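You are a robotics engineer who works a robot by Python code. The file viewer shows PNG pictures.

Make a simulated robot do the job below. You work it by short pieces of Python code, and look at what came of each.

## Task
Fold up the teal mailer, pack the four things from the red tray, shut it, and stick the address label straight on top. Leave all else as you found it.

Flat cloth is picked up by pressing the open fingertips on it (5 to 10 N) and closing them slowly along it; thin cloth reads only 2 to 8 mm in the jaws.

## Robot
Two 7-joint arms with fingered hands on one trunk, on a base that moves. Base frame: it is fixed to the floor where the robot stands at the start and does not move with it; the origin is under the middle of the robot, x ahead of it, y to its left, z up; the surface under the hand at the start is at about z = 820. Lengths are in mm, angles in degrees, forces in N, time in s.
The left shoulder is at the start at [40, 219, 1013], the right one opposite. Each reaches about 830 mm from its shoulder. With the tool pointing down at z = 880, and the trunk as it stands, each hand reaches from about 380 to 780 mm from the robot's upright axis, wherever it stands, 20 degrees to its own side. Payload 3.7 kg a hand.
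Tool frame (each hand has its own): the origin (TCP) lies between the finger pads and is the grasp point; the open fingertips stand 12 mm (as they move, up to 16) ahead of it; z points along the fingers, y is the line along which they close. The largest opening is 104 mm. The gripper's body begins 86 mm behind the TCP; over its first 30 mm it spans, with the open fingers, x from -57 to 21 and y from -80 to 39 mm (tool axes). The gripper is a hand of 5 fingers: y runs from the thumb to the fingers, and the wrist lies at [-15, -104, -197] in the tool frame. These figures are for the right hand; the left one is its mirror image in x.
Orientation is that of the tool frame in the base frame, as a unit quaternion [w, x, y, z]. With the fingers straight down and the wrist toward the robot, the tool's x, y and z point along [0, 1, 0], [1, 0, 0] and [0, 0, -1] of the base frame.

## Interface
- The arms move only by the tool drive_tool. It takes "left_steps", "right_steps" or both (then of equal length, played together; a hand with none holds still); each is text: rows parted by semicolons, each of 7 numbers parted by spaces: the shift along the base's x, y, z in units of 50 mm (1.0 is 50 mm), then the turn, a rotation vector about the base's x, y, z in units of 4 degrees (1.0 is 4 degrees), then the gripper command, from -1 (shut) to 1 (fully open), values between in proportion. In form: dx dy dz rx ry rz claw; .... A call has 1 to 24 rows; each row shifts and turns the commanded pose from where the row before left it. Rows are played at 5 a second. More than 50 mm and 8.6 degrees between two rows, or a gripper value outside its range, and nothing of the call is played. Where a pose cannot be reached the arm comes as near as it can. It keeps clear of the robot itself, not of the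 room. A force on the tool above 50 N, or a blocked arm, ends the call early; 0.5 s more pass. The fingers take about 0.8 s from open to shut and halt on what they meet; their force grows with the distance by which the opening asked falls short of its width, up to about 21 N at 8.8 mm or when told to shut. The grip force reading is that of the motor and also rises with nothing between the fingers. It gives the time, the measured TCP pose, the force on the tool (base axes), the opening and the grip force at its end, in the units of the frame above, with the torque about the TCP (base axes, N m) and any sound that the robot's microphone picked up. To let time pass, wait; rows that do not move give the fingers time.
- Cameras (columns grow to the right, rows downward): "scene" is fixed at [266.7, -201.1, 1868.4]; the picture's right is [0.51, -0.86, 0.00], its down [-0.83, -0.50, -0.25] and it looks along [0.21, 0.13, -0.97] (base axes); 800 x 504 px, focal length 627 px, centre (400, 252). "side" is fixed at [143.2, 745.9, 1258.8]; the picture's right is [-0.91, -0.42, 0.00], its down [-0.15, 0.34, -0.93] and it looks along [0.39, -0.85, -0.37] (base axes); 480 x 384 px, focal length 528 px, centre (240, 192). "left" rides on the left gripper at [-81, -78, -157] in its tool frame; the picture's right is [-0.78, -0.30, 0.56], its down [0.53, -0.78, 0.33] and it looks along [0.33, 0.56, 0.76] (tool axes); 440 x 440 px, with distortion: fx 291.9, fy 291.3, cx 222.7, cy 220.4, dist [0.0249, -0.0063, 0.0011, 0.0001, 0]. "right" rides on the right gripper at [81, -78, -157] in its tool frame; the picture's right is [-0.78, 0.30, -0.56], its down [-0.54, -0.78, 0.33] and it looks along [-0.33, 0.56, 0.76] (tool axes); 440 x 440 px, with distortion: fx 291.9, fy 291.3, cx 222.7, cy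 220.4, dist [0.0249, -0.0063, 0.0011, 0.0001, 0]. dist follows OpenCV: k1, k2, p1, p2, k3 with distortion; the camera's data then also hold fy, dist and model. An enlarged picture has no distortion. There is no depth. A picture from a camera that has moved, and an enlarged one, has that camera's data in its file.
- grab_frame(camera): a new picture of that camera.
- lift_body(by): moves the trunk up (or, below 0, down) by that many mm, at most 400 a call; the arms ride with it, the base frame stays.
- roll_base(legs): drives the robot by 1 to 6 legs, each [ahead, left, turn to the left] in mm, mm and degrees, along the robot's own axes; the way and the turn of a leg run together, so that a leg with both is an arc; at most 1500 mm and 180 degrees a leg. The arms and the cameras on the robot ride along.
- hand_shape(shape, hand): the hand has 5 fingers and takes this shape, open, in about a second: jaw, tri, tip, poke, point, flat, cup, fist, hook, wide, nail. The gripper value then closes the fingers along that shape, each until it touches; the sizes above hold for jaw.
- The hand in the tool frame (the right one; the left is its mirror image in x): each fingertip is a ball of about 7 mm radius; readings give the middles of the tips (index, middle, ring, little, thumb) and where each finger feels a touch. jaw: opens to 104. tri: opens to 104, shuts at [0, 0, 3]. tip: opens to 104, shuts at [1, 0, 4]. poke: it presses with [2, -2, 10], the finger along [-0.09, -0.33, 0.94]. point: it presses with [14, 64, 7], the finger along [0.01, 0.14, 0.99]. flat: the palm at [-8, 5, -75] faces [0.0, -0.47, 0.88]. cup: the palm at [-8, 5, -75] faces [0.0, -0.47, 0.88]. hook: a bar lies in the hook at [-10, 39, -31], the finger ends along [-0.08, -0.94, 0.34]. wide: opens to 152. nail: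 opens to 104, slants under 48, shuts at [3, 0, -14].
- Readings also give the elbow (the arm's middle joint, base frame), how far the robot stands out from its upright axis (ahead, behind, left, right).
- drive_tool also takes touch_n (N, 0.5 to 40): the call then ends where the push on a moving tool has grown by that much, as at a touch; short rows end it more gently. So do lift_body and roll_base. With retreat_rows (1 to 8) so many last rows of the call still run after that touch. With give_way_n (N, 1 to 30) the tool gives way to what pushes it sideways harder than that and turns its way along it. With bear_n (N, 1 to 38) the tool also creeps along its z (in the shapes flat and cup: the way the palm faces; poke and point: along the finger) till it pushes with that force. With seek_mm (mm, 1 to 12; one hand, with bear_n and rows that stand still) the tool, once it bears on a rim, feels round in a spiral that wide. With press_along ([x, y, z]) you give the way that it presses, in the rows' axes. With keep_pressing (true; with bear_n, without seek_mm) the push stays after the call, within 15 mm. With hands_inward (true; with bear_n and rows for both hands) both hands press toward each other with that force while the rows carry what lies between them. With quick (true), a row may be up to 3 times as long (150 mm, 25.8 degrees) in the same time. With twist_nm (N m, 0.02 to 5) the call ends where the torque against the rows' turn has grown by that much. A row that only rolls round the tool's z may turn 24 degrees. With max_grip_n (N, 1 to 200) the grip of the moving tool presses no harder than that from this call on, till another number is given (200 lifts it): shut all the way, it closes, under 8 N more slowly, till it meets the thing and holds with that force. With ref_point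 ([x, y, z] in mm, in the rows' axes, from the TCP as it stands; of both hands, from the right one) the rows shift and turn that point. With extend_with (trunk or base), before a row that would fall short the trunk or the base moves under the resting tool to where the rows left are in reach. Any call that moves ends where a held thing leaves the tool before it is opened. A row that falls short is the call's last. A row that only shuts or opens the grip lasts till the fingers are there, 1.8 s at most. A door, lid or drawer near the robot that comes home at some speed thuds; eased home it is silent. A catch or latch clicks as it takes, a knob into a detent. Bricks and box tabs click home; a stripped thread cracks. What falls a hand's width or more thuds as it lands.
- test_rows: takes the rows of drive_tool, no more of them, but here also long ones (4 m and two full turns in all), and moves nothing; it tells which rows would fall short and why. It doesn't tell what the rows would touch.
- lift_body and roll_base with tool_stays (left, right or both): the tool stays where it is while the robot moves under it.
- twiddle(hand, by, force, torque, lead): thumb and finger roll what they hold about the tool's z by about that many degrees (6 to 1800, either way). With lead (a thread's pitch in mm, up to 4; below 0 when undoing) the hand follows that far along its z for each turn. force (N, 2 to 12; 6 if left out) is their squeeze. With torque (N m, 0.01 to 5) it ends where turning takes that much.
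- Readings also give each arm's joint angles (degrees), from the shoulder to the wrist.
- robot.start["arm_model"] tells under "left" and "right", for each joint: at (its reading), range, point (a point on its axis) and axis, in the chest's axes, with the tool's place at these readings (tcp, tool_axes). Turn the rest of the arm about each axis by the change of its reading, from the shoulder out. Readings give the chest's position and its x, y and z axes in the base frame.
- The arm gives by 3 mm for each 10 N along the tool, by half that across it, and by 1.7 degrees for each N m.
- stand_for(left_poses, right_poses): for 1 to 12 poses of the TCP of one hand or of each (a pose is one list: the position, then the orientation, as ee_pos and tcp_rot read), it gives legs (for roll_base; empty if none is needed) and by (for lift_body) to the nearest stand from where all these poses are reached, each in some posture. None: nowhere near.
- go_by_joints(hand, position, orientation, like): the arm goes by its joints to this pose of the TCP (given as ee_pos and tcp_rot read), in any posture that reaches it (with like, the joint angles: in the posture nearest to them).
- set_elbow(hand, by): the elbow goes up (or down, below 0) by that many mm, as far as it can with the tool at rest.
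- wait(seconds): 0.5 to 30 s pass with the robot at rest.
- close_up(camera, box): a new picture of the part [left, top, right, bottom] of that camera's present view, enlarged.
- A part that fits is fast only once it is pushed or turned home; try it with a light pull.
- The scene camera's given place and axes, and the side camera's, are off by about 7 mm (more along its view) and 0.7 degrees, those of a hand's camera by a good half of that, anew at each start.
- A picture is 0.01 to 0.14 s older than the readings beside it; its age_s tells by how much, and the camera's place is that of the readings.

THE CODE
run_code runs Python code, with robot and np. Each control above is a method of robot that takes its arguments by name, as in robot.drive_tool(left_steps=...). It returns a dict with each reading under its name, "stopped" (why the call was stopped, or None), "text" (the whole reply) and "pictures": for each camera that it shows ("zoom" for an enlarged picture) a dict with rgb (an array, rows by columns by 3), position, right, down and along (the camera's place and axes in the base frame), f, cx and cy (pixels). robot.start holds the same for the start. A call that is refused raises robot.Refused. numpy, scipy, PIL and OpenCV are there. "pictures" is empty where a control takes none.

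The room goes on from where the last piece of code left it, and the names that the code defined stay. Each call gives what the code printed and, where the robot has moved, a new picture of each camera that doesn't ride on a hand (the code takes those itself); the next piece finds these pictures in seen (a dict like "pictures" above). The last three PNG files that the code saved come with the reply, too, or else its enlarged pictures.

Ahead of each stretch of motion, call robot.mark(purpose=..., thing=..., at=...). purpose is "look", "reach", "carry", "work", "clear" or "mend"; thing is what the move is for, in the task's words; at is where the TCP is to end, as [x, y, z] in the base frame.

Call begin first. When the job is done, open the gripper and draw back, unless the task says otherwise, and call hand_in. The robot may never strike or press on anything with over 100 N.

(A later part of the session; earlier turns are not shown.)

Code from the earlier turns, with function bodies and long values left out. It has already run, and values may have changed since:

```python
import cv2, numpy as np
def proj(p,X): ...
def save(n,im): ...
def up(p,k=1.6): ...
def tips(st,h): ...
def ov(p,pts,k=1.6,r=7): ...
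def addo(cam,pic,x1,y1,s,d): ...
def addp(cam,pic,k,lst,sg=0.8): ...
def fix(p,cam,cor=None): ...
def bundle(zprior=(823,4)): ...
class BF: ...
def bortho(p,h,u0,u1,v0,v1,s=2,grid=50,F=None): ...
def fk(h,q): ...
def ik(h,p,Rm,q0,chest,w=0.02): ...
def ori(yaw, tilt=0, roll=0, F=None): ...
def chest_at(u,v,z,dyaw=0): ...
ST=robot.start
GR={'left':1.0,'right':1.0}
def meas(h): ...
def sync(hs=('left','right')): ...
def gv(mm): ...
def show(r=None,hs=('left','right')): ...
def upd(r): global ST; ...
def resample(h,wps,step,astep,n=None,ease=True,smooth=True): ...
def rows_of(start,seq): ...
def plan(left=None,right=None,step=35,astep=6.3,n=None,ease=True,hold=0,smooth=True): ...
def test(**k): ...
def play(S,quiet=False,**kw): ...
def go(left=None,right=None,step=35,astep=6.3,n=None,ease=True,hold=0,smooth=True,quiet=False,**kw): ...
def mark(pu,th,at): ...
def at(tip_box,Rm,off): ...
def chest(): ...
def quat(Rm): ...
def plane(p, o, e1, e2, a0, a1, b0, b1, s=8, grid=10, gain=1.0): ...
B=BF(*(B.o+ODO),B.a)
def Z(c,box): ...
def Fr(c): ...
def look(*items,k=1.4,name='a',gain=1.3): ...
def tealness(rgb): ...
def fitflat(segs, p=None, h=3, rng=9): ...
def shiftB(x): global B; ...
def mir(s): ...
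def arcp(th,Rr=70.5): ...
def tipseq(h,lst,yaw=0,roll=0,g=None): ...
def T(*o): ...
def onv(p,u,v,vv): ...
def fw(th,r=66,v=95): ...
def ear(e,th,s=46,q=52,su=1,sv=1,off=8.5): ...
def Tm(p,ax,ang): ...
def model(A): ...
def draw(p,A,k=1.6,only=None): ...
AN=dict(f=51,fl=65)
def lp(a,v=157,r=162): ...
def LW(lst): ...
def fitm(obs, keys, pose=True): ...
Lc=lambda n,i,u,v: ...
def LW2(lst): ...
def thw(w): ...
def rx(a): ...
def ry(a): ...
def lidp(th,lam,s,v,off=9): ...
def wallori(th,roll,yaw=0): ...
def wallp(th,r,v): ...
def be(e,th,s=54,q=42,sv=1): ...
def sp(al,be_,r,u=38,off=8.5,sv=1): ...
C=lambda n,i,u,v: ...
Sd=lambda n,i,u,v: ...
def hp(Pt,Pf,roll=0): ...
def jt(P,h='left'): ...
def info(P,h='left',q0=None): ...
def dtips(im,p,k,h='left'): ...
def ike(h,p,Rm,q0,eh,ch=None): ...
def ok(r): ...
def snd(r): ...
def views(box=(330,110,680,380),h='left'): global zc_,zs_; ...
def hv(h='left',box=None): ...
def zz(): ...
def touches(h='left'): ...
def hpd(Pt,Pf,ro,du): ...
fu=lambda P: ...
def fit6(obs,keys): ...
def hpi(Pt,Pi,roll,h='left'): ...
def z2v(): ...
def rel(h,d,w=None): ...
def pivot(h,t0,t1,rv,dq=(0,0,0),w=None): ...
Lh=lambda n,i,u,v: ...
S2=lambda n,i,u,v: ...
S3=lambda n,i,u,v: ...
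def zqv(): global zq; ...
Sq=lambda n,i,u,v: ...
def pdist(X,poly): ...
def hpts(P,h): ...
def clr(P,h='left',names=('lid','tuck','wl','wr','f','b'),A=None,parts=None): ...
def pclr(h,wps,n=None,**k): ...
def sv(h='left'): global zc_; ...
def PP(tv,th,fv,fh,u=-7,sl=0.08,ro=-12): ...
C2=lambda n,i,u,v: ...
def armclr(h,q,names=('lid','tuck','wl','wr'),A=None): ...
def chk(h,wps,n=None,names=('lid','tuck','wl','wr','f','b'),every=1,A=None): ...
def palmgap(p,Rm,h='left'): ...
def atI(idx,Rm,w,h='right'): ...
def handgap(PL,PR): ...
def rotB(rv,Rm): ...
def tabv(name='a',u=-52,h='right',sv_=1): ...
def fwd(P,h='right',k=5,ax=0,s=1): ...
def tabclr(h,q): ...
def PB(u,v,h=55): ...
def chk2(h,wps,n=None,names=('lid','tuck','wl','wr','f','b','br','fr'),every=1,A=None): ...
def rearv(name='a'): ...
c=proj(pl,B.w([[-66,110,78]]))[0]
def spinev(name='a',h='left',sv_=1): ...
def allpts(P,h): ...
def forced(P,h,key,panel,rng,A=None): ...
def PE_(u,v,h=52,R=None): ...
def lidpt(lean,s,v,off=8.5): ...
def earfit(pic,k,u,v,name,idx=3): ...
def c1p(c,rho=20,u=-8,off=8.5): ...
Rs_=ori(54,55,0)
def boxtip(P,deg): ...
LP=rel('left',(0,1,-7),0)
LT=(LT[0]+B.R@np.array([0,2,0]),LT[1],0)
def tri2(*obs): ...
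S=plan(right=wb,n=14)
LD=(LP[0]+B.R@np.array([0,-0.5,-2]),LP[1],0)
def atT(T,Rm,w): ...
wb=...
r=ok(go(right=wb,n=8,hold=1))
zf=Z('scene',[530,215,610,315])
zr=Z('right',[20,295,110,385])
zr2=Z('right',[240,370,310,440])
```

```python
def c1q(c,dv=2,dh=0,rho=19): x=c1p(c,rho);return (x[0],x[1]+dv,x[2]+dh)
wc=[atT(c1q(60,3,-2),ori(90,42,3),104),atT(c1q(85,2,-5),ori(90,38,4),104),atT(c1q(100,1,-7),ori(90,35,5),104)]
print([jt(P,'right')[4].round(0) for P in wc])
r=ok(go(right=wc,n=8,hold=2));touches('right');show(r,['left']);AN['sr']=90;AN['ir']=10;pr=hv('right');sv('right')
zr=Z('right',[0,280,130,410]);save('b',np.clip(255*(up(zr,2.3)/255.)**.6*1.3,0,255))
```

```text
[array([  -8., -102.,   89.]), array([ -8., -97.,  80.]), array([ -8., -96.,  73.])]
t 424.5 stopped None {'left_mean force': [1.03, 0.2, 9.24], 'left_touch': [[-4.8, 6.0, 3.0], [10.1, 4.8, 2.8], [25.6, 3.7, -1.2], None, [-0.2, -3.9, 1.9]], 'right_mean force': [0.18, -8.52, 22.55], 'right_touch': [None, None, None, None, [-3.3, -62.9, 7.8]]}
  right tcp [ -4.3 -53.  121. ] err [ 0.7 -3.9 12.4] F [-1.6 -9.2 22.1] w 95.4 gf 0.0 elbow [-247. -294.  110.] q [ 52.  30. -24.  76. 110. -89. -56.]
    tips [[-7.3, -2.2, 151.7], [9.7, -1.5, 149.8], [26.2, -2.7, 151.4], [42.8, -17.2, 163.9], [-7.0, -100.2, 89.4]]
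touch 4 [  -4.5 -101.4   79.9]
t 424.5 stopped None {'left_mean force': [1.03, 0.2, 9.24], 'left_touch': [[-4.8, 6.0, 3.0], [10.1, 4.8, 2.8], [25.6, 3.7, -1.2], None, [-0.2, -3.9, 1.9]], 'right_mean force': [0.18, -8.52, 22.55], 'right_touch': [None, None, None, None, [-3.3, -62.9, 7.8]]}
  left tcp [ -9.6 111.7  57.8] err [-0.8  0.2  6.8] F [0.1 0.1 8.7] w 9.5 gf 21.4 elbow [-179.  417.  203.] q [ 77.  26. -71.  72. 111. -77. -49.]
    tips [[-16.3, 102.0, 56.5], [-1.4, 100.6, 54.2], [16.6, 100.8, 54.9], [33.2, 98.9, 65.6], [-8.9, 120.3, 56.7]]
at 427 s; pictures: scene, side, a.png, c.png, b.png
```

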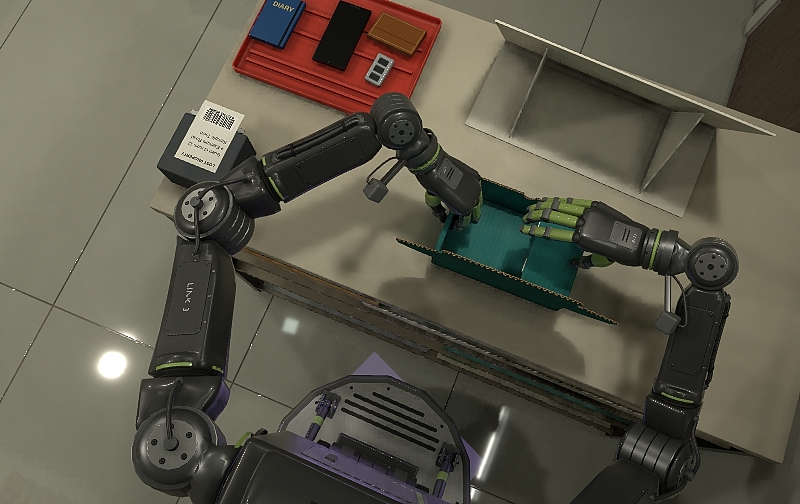

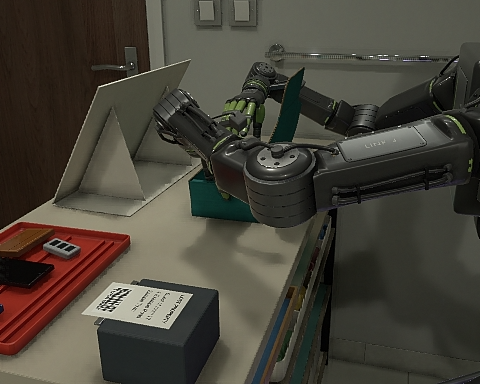

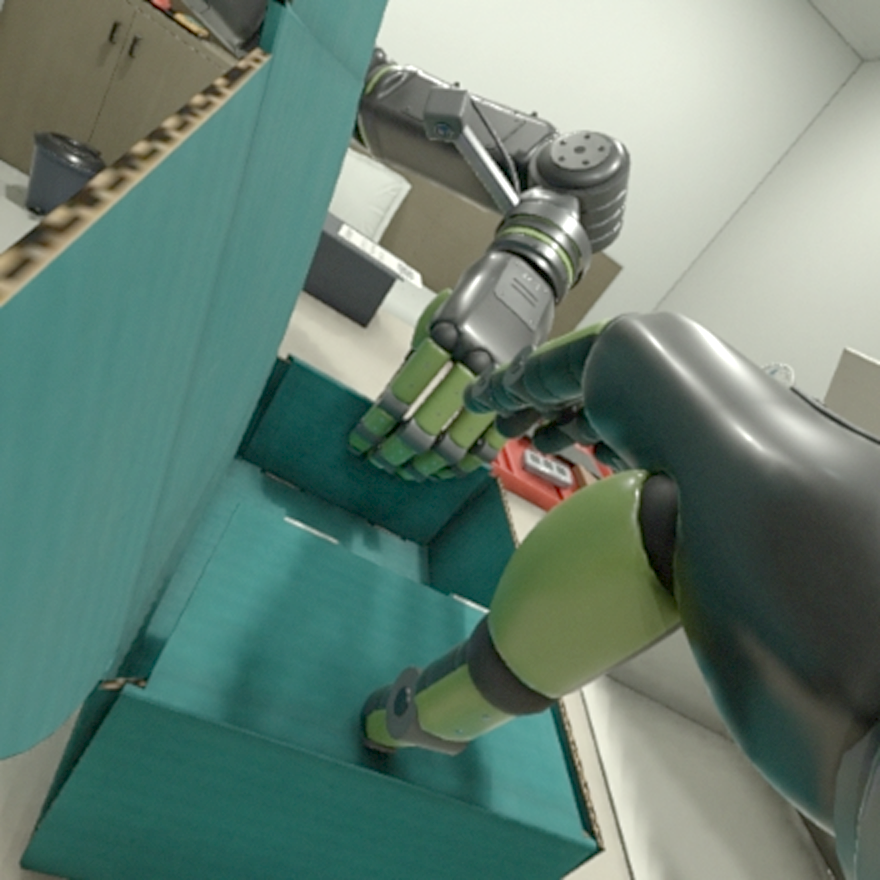

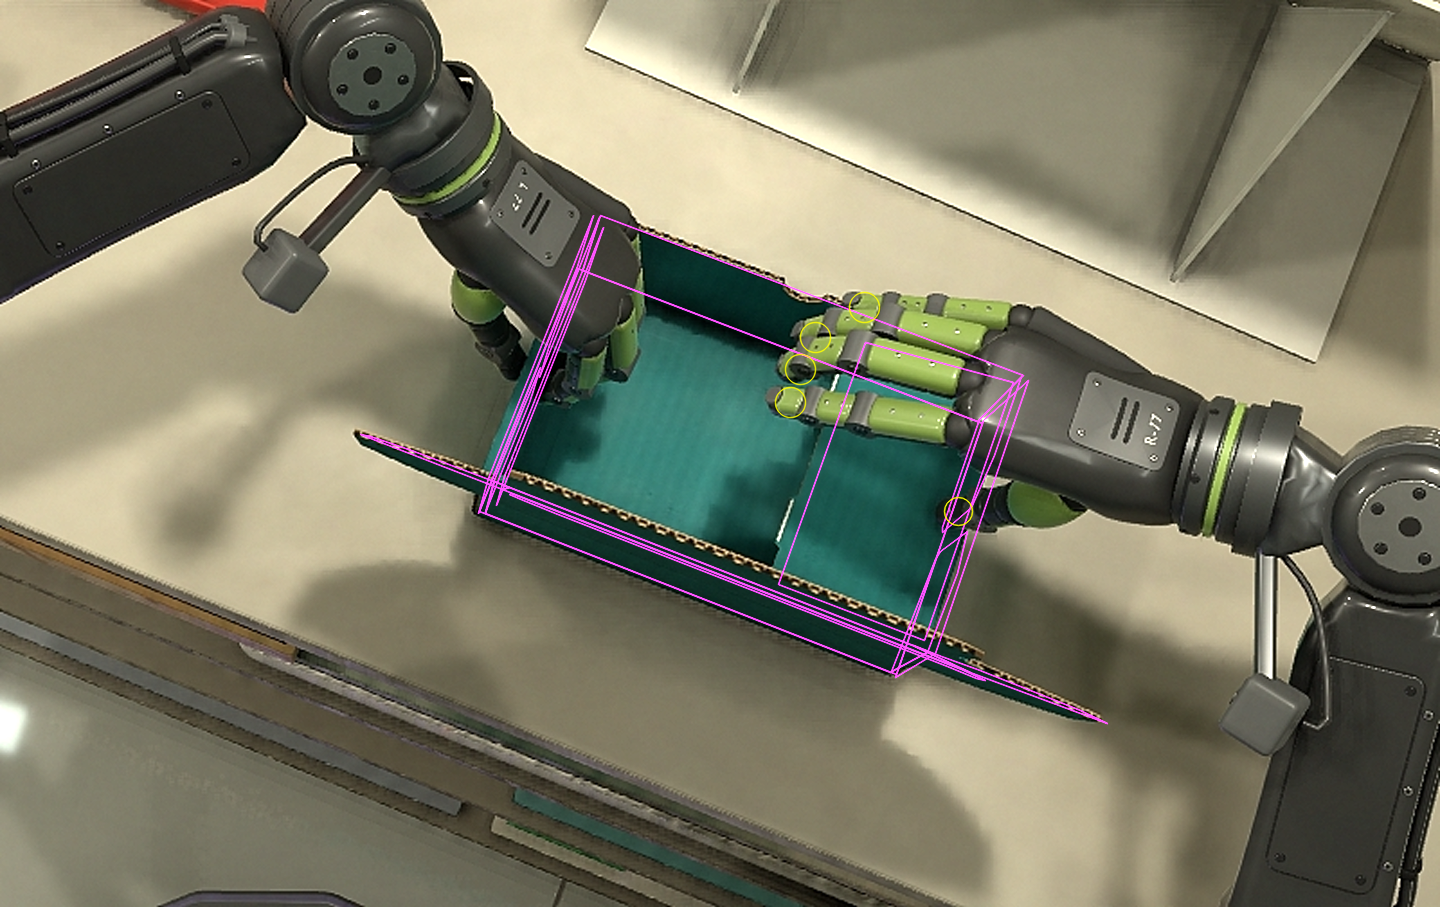

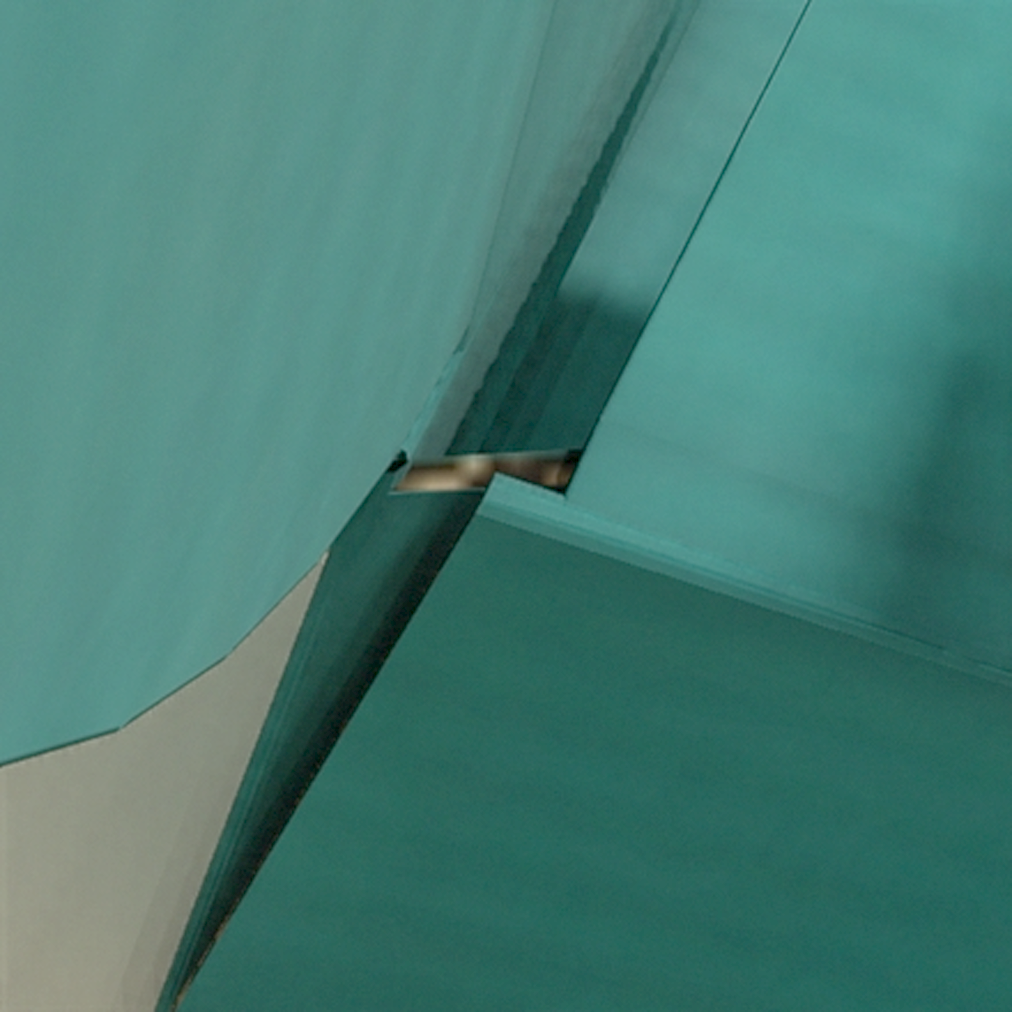

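```python
def PR_(tv,th,fv,fh,ro=12,u=-8): return hp((u,tv,th),(u,fv,fh),ro)
wp=[PR_(-103,91,-36,120,8),PR_(-114,91,-52,103),PR_(-123.5,82,-54,101),PR_(-124.5,69,-52,88),PR_(-124.5,57,-56,59)]
wq=[PR_(-124,41,-69.5,38),PR_(-123,29,-85.6,27.5),PR_(-122,25,-99,25)]
chk2('right',wp+wq,names=('wr','lid','tuck','f'),every=2)
robot.mark(purpose='work',thing='right inner wall of the teal mailer',at=wq[-1][0].round(0).tolist())
r=ok(go(right=wp,n=12,hold=1));touches('right');show(r,['left']);AN['sr']=85;AN['ir']=35;pr=hv('right');sv('right')
c=proj(pr,B.w([[-72,-110,76]]))[0];x0=int(np.clip(c[0]-55,0,330));y0=int(np.clip(c[1]-55,0,330));zr=Z('right',[x0,y0,x0+110,y0+110]);save('b',np.clip(255*(up(zr,2.3)/255.)**.6*1.3,0,255))
```

```text
0 [ -6. -57. 109.] [(27, 'cam', 'wr'), (56, 'thumb', 'lid')] ((54, 'wr'), [-221, -350, 112]) (85, [48, -300, 220]) [53, 30, -25, 73, 109, -91, -58] e0
2 [ -8. -71. 108.] [(45, 'cam', 'wr'), (56, 'fing', 'f')] ((54, 'wr'), [-208, -349, 134]) (100, [59, -295, 244]) [58, 30, -29, 70, 106, -97, -57] e0
4 [ -7. -81. 102.] [(44, 'fing', 'f'), (56, 'fing', 'lid')] ((49, 'wr'), [-195, -344, 154]) (115, [69, -278, 263]) [63, 29, -35, 67, 102, -101, -54] e0
6 [ -7. -89.  76.] [(30, 'fing', 'f'), (45, 'cam', 'wr')] ((48, 'wr'), [-199, -345, 146]) (109, [72, -283, 239]) [62, 30, -36, 66, 101, -101, -56] e0
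8 [ -7. -90.  61.] [(24, 'fing', 'f'), (39, 'cam', 'wr')] ((33, 'wr'), [-192, -340, 155]) (115, [72, -252, 248]) [64, 29, -41, 68, 94, -102, -53] e0
10 [  -7. -104.   32.] [(16, 'palm', 'f'), (17, 'fing', 'table')] ((31, 'wr'), [-196, -343, 148]) (111, [72, -252, 226]) [63, 29, -43, 67, 91, -101, -55] e0
11 [  -7. -110.   28.] [(14, 'fing', 'table'), (14, 'palm', 'f')] ((39, 'wr'), [-201, -347, 145]) (108, [72, -267, 218]) [61, 30, -42, 66, 92, -101, -57] e0
t 430.1 stopped stopped in row 13 (right hand): the held thing left the tool; the commanded pose is now the measured one {'left_touch': [[-4.3, 5.6, 2.9], [10.3, 5.1, 2.1], [27.8, 2.5, -1.6], None, [-1.2, -3.5, 2.2]], 'right_touch': [None, None, None, None, [-1.2, -38.5, 9.7]]}
  right tcp [ -2.5 -96.3  82.5] err [0. 0. 0.] F [-1.1 -4.5 12.3] w 65.2 gf 10.1 elbow [-209. -286.  176.] q [  68.   29.  -43.   68.   94. -104.  -50.]
    tips [[-9.2, -56.7, 76.7], [7.8, -51.6, 74.2], [24.2, -54.9, 75.5], [42.3, -52.0, 84.9], [-6.3, -131.2, 81.6]]
Traceback (most recent call last):
  File "code234", line 6, in <module>
    r=ok(go(right=wp,n=12,hold=1));touches('right');show(r,['left']);AN['sr']=85;AN['ir']=35;pr=hv('right');sv('right')
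  File "code89", line 3, in ok
    raise RuntimeError('stop: '+r['text'][-400:])
RuntimeError: stop:  z of: [220.0, -40.0]
trunk travel left (down, up): [-319.0, 152.0]
robot x, y, heading: [74.9, -231.4, 7.4]
stands out: [622.0, 390.0, 417.0, 439.0]
chest position: [76.6, -230.7, 1081.1]
chest axes: [[0.9915, 0.1302, -0.0011], [-0.1302, 0.9915, 0.0003], [0.0012, -0.0001, 1.0]]
stops so far: 1
stopped in row 13 (right hand): the held thing left the tool; the commanded pose is now the measured one
at 430 s; pictures: scene, side
```

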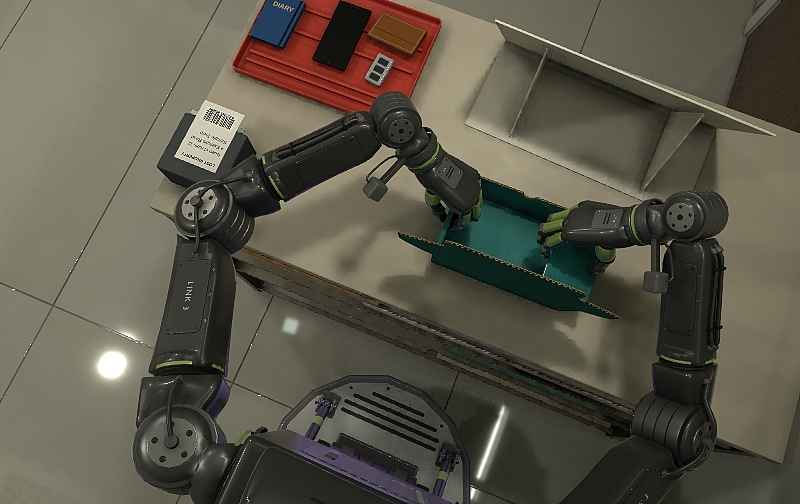

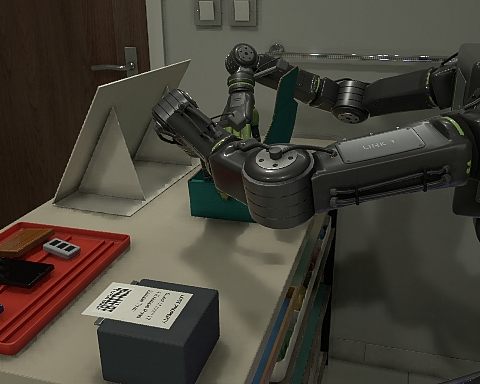

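```python
sync();show();touches('right');touches('left');print(np.array(ST['right_torque'])@B.R)
AN['or']=80;AN['sr']=85;AN['ir']=15;pr=hv('right');sv('right')
zf=Z('scene',[520,215,630,330]);save('b',np.clip(255*(up(zf,1.8)/255.)**.55*1.4,0,255))
```

```text
t 430.1 stopped stopped in row 13 (right hand): the held thing left the tool; the commanded pose is now the measured one {'left_touch': [[-4.3, 5.6, 2.9], [10.3, 5.1, 2.1], [27.8, 2.5, -1.6], None, [-1.2, -3.5, 2.2]], 'right_touch': [None, None, None, None, [-1.2, -38.5, 9.7]]}
  left tcp [ -7.7 113.   59.6] err [0. 0. 0.] F [-0.4  0.3  3.4] w 9.6 gf 21.2 elbow [-178.  418.  203.] q [ 77.  26. -70.  72. 111. -78. -49.]
    tips [[-14.4, 103.2, 58.3], [2.0, 101.6, 55.8], [18.2, 101.5, 58.0], [35.1, 100.1, 67.3], [-7.0, 121.5, 58.5]]
  right tcp [ -2.5 -96.3  82.5] err [0. 0. 0.] F [-1.1 -4.5 12.3] w 65.2 gf 10.1 elbow [-209. -286.  176.] q [  68.   29.  -43.   68.   94. -104.  -50.]
    tips [[-9.2, -56.7, 76.7], [7.8, -51.6, 74.2], [24.2, -54.9, 75.5], [42.3, -52.0, 84.9], [-6.3, -131.2, 81.6]]
touch 4 [  -3.5 -135.2   74.5]
touch 0 [-12.8 107.6  57.8]
touch 1 [  1.7 106.9  56.5]
touch 2 [ 19.7 108.2  57.5]
touch 4 [ -9.  116.4  57.3]
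[-0.5  0.   0. ]
at 434 s; pictures: a.png, c.png, b.png
```

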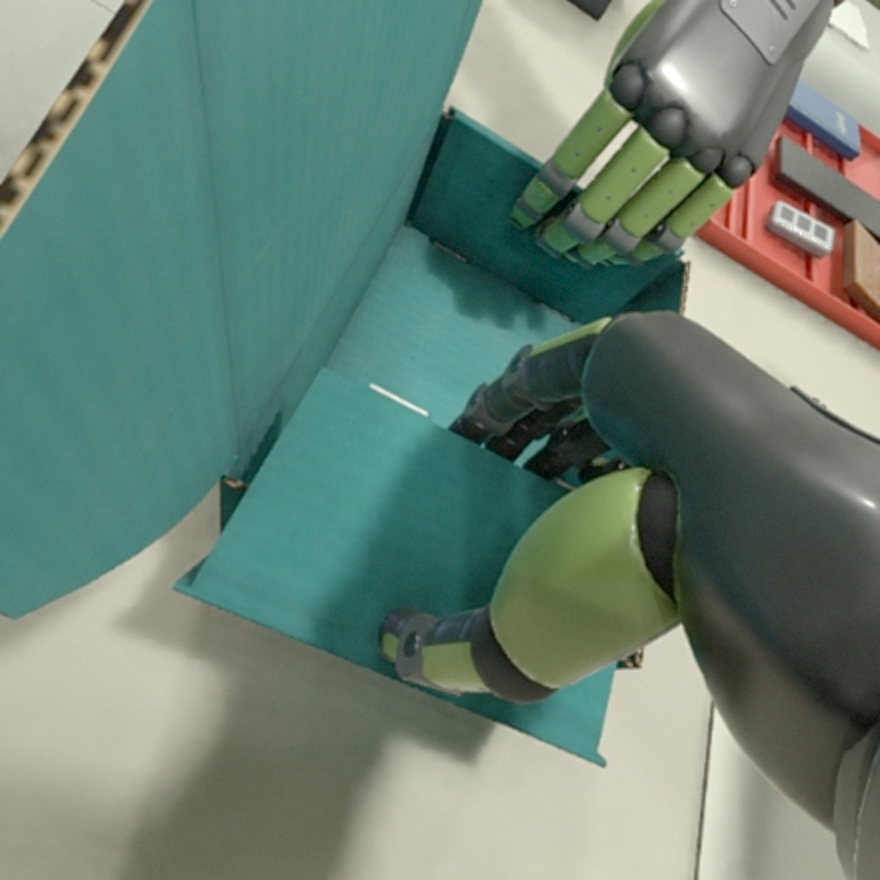

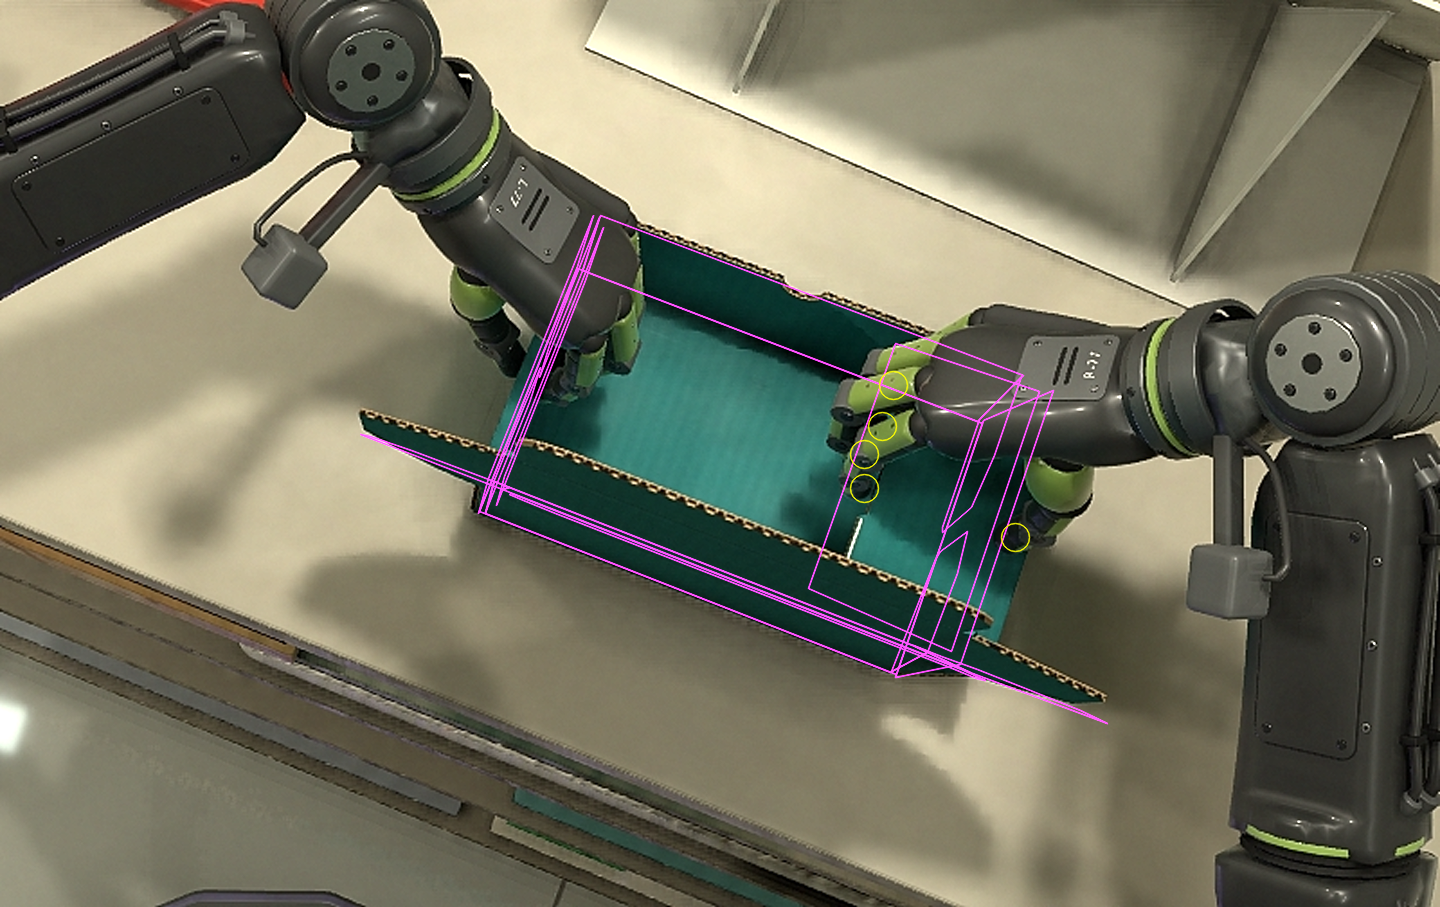

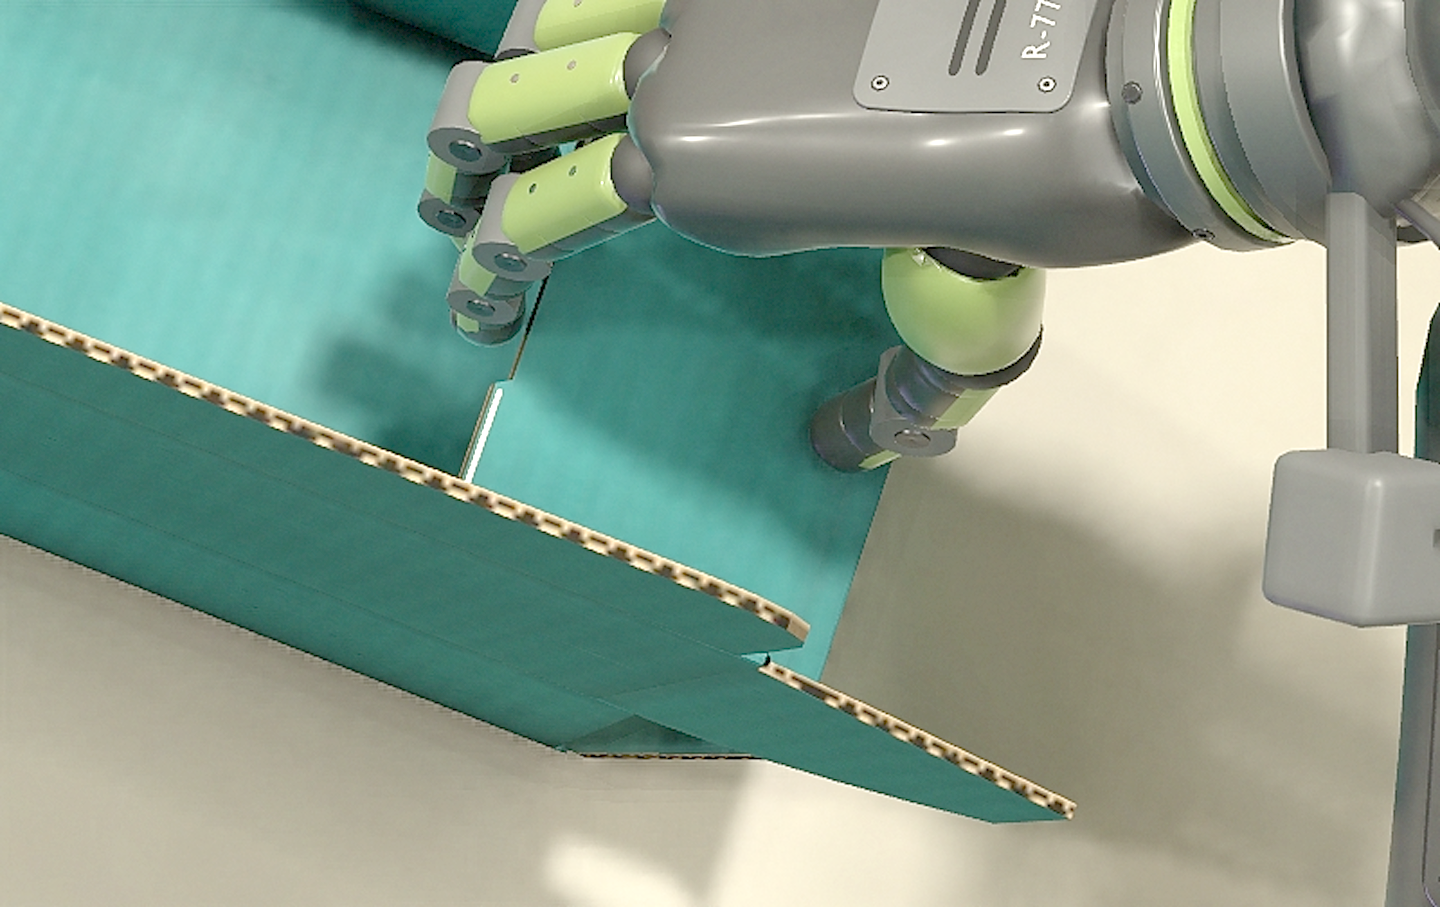

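```python
shiftB([0,2,0]);GR['left']=-1;GR['right']=gv(65)
def opt(al,s,off=8.5,u=-8): a=np.radians(al);return (u,-(113.8+s*np.cos(a)+off*np.sin(a)),1.5+s*np.sin(a)-off*np.cos(a))
wr_=[atT((-7,-137,96),ori(90,12,10),90),atT((-8,-165,98),ori(90,32,8),104),atT((-8,-184,72),ori(90,48,6),104),atT((-8,-176,44),ori(90,55,5),104),atT(opt(55,58),ori(90,57,5),104),atT(opt(72,58),ori(90,57,5),104),atT(opt(88.3,58),ori(90,55,6),104)]
A_=dict(AN,**{'or':50,'sr':56,'ir':3})
chk2('right',wr_,names=('wr','ir','or'),every=2,A=A_)
print(clr(wr_[-1],'right',names=('ir','wr'),A=dict(AN,**{'or':88,'sr':56,'ir':3})),jt(wr_[-1],'right').round(0).tolist())
robot.mark(purpose='mend',thing='right side wall of the teal mailer',at=wr_[-1][0].round(0).tolist())
S=plan(right=wr_,n=17);S['left']=plan(left=[rel('left',(0,0.5,-6),0)],n=4,hold=13)['left']
r=play(S);touches('right');AN.update({'or':88,'sr':56,'ir':3});pr=hv('right');sv('right')
```

```text
0 [ -3. -93.  91.] [(-5, 'thumb', 'ir'), (25, 'wrist', 'ir')] ((43, 'wr'), [-185, -342, 169]) (127, [71, -251, 279]) [67, 29, -41, 69, 96, -103, -50] e0
2 [ -5. -87. 106.] [(-8, 'thumb', 'ir'), (34, 'wrist', 'ir')] ((53, 'wr'), [-193, -349, 160]) (120, [65, -273, 277]) [65, 31, -37, 70, 100, -101, -50] e0
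4 [ -4. -95. 120.] [(-5, 'thumb', 'ir'), (34, 'thumb', 'or')] ((71, 'wr'), [-205, -360, 147]) (112, [59, -310, 266]) [61, 33, -31, 70, 106, -98, -53] e0
6 [  -4. -118.  129.] [(8, 'thumb', 'ir'), (29, 'thumb', 'or')] ((100, 'wr'), [-221, -372, 133]) (104, [52, -360, 240]) [57, 35, -24, 67, 113, -98, -58] e0
8 [  -4. -144.  122.] [(19, 'thumb', 'ir'), (22, 'thumb', 'or')] ((126, 'wr'), [-235, -376, 114]) (88, [46, -404, 193]) [51, 35, -18, 62, 120, -98, -66] e0
10 [  -4. -148.   95.] [(9, 'fing', 'ir'), (14, 'thumb', 'or')] ((133, 'wr'), [-246, -367, 90]) (58, [40, -418, 130]) [46, 33, -13, 57, 125, -99, -74] e0
12 [  -4. -115.  100.] [(-5, 'thumb', 'ir'), (-2, 'thumb', 'or')] ((114, 'wr'), [-250, -353, 74]) (43, [38, -387, 118]) [43, 30, -12, 61, 126, -94, -72] e0
13 [ -3. -95. 106.] [(-1, 'thumb', 'ir'), (11, 'thumb', 'or')] ((97, 'wr'), [-247, -349, 73]) (46, [40, -366, 131]) [43, 29, -14, 65, 124, -91, -69] e0
[(21, 'thumb', 'ir'), (22, 'fing', 'ir'), (49, 'thumb', 'table')] [[-4.0, -58.0, 152.0], [13.0, -57.0, 150.0], [29.0, -60.0, 152.0], [46.0, -73.0, 158.0], [-8.0, -126.0, 56.0], [15.0, -316.0, 132.0], [-81.0, -268.0, 140.0]]
t 438.0 stopped None {'left_touch': [[-5.8, 6.3, 3.9], [9.8, 3.7, 2.1], [27.5, 3.4, -1.3], None, [0.2, -4.4, 1.4]], 'right_touch': [None, None, None, None, [0.1, -58.0, 5.6]]}
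  right tcp [ -6.4 -92.   98.5] err [-3.3  2.6 -7. ] F [-0.7 -0.4  0.2] w 98.6 gf 0.1 elbow [-276. -294.   67.] q [ 42.  29. -14.  65. 125. -91. -71.]
    tips [[-7.6, -57.0, 146.8], [8.8, -56.1, 143.7], [25.5, -57.9, 145.4], [42.1, -76.6, 149.2], [-12.1, -125.5, 46.9]]
  left tcp [ -7.2 109.4  58.9] err [ 0.6 -2.1  5.3] F [-0.9  2.1 11.7] w 10.1 gf 20.9 elbow [-177.  416.  200.] q [ 77.  26. -70.  72. 111. -77. -49.]
    tips [[-13.8, 99.4, 57.3], [2.6, 98.0, 55.2], [18.4, 98.9, 55.8], [35.7, 96.6, 66.7], [-6.4, 118.3, 55.9]]
touch 4 [ -11.5 -119.6   47.4]
at 438 s; pictures: scene, side, a.png, c.png
```

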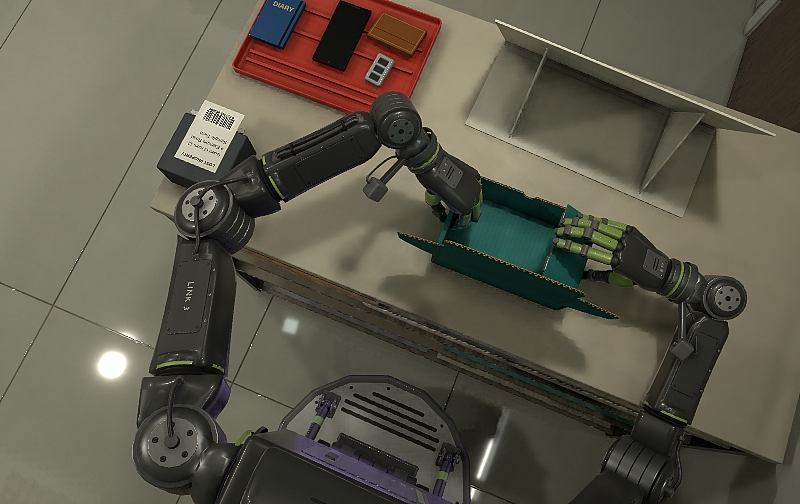

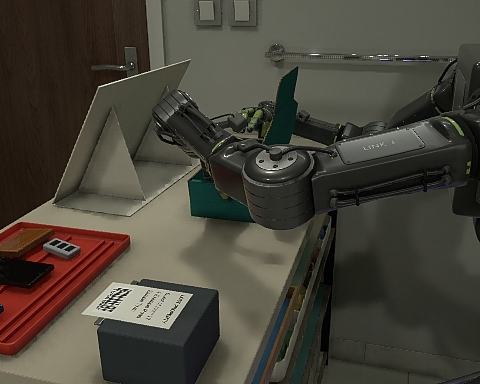

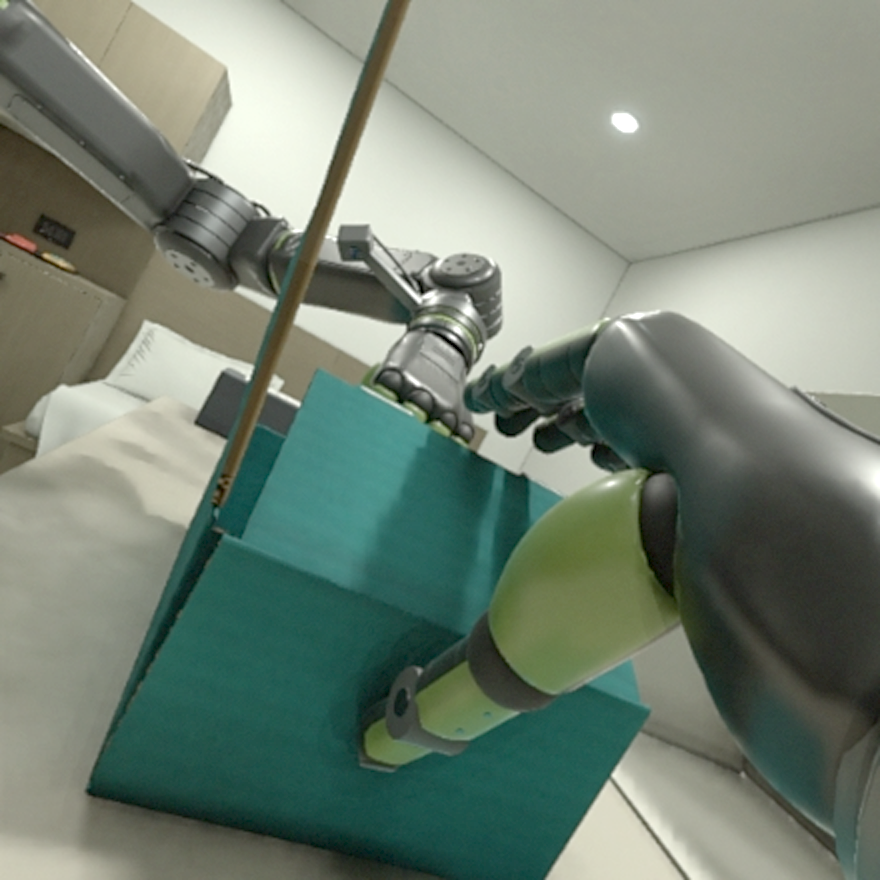

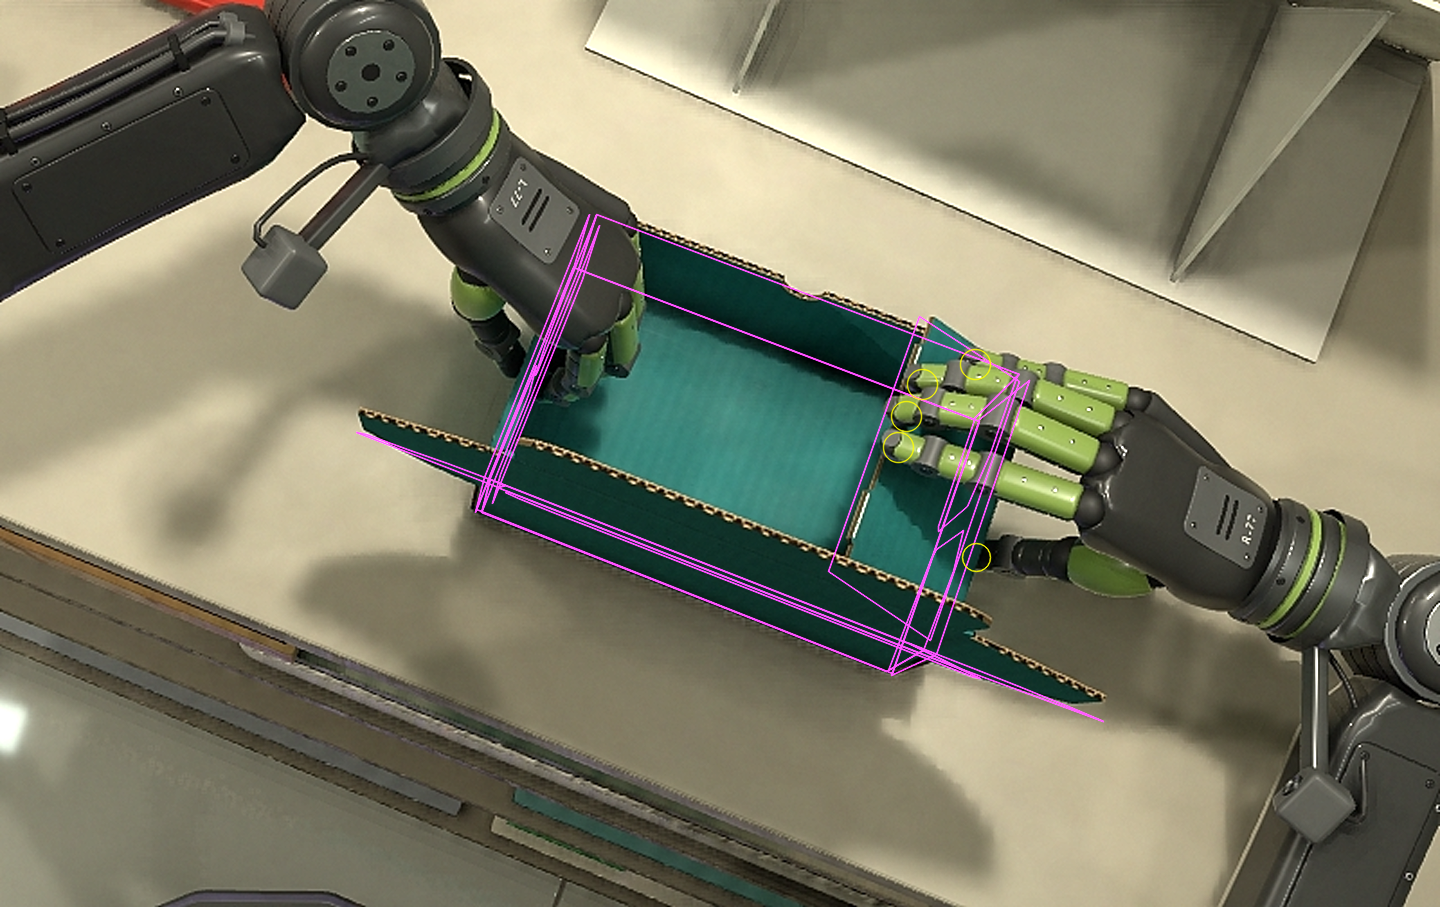

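```python
sync(['right']);AN['lid']=-11;AN['b']=89.5
wp=[PR_(-123.5,54,-65,134,7),PR_(-123.5,56,-67,116,8),PR_(-123.5,56,-59,99,10),PR_(-123.5,56,-55,80),PR_(-123.5,52,-58,58)]
r=go(right=wp,n=12,hold=1);touches('right');show(r,['left']);AN['sr']=85;AN['ir']=35;pr=hv('right');sv('right')
def cornv(name='b',u=-72,s=55):
    pr=Fr('right');c=proj(pr,B.w([[u,-110,76]]))[0];x0=int(np.clip(c[0]-s,0,440-2*s));y0=int(np.clip(c[1]-s,0,440-2*s));zr=Z('right',[x0,y0,x0+2*s,y0+2*s]);save(name,np.clip(255*(up(zr,2.3)/255.)**.6*1.3,0,255))
cornv()
```

```text
t 440.8 stopped None {'left_touch': [[-5.5, 6.4, 3.3], [9.9, 5.4, 2.8], [26.8, 2.9, -1.5], None, [0.6, -3.8, 1.4]], 'right_touch': [[5.7, 38.4, 0.2], None, [-31.2, 40.8, -5.7], [-43.0, 41.3, -11.3], [0.2, -40.1, -19.2]]}
  right tcp [ -4.8 -87.3  62.1] err [2.5 3.8 4.2] F [0.9 4.3 3.8] w 76.9 gf 9.7 elbow [-221. -293.  147.] q [  63.   30.  -40.   68.   98. -101.  -55.]
    tips [[-13.0, -46.7, 64.5], [4.9, -45.2, 60.4], [21.0, -43.7, 61.2], [39.2, -43.9, 70.1], [-5.2, -131.4, 53.8]]
touch 0 [-10.6 -49.2  67.1]
touch 2 [ 26.7 -46.5  65.8]
touch 3 [ 39.4 -46.3  68.9]
touch 4 [  -1.  -129.1   76.6]
t 440.8 stopped None {'left_touch': [[-5.5, 6.4, 3.3], [9.9, 5.4, 2.8], [26.8, 2.9, -1.5], None, [0.6, -3.8, 1.4]], 'right_touch': [[5.7, 38.4, 0.2], None, [-31.2, 40.8, -5.7], [-43.0, 41.3, -11.3], [0.2, -40.1, -19.2]]}
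  left tcp [ -7.2 109.5  58.8] err [ 0.5 -2.   5.2] F [-0.4  0.6 10.8] w 10.1 gf 21.0 elbow [-177.  416.  200.] q [ 77.  26. -70.  72. 111. -77. -49.]
    tips [[-13.9, 99.5, 57.2], [2.5, 98.1, 55.1], [20.2, 98.1, 55.3], [35.6, 96.8, 66.6], [-6.5, 118.4, 55.8]]
at 441 s; pictures: scene, side, a.png, c.png, b.png
```

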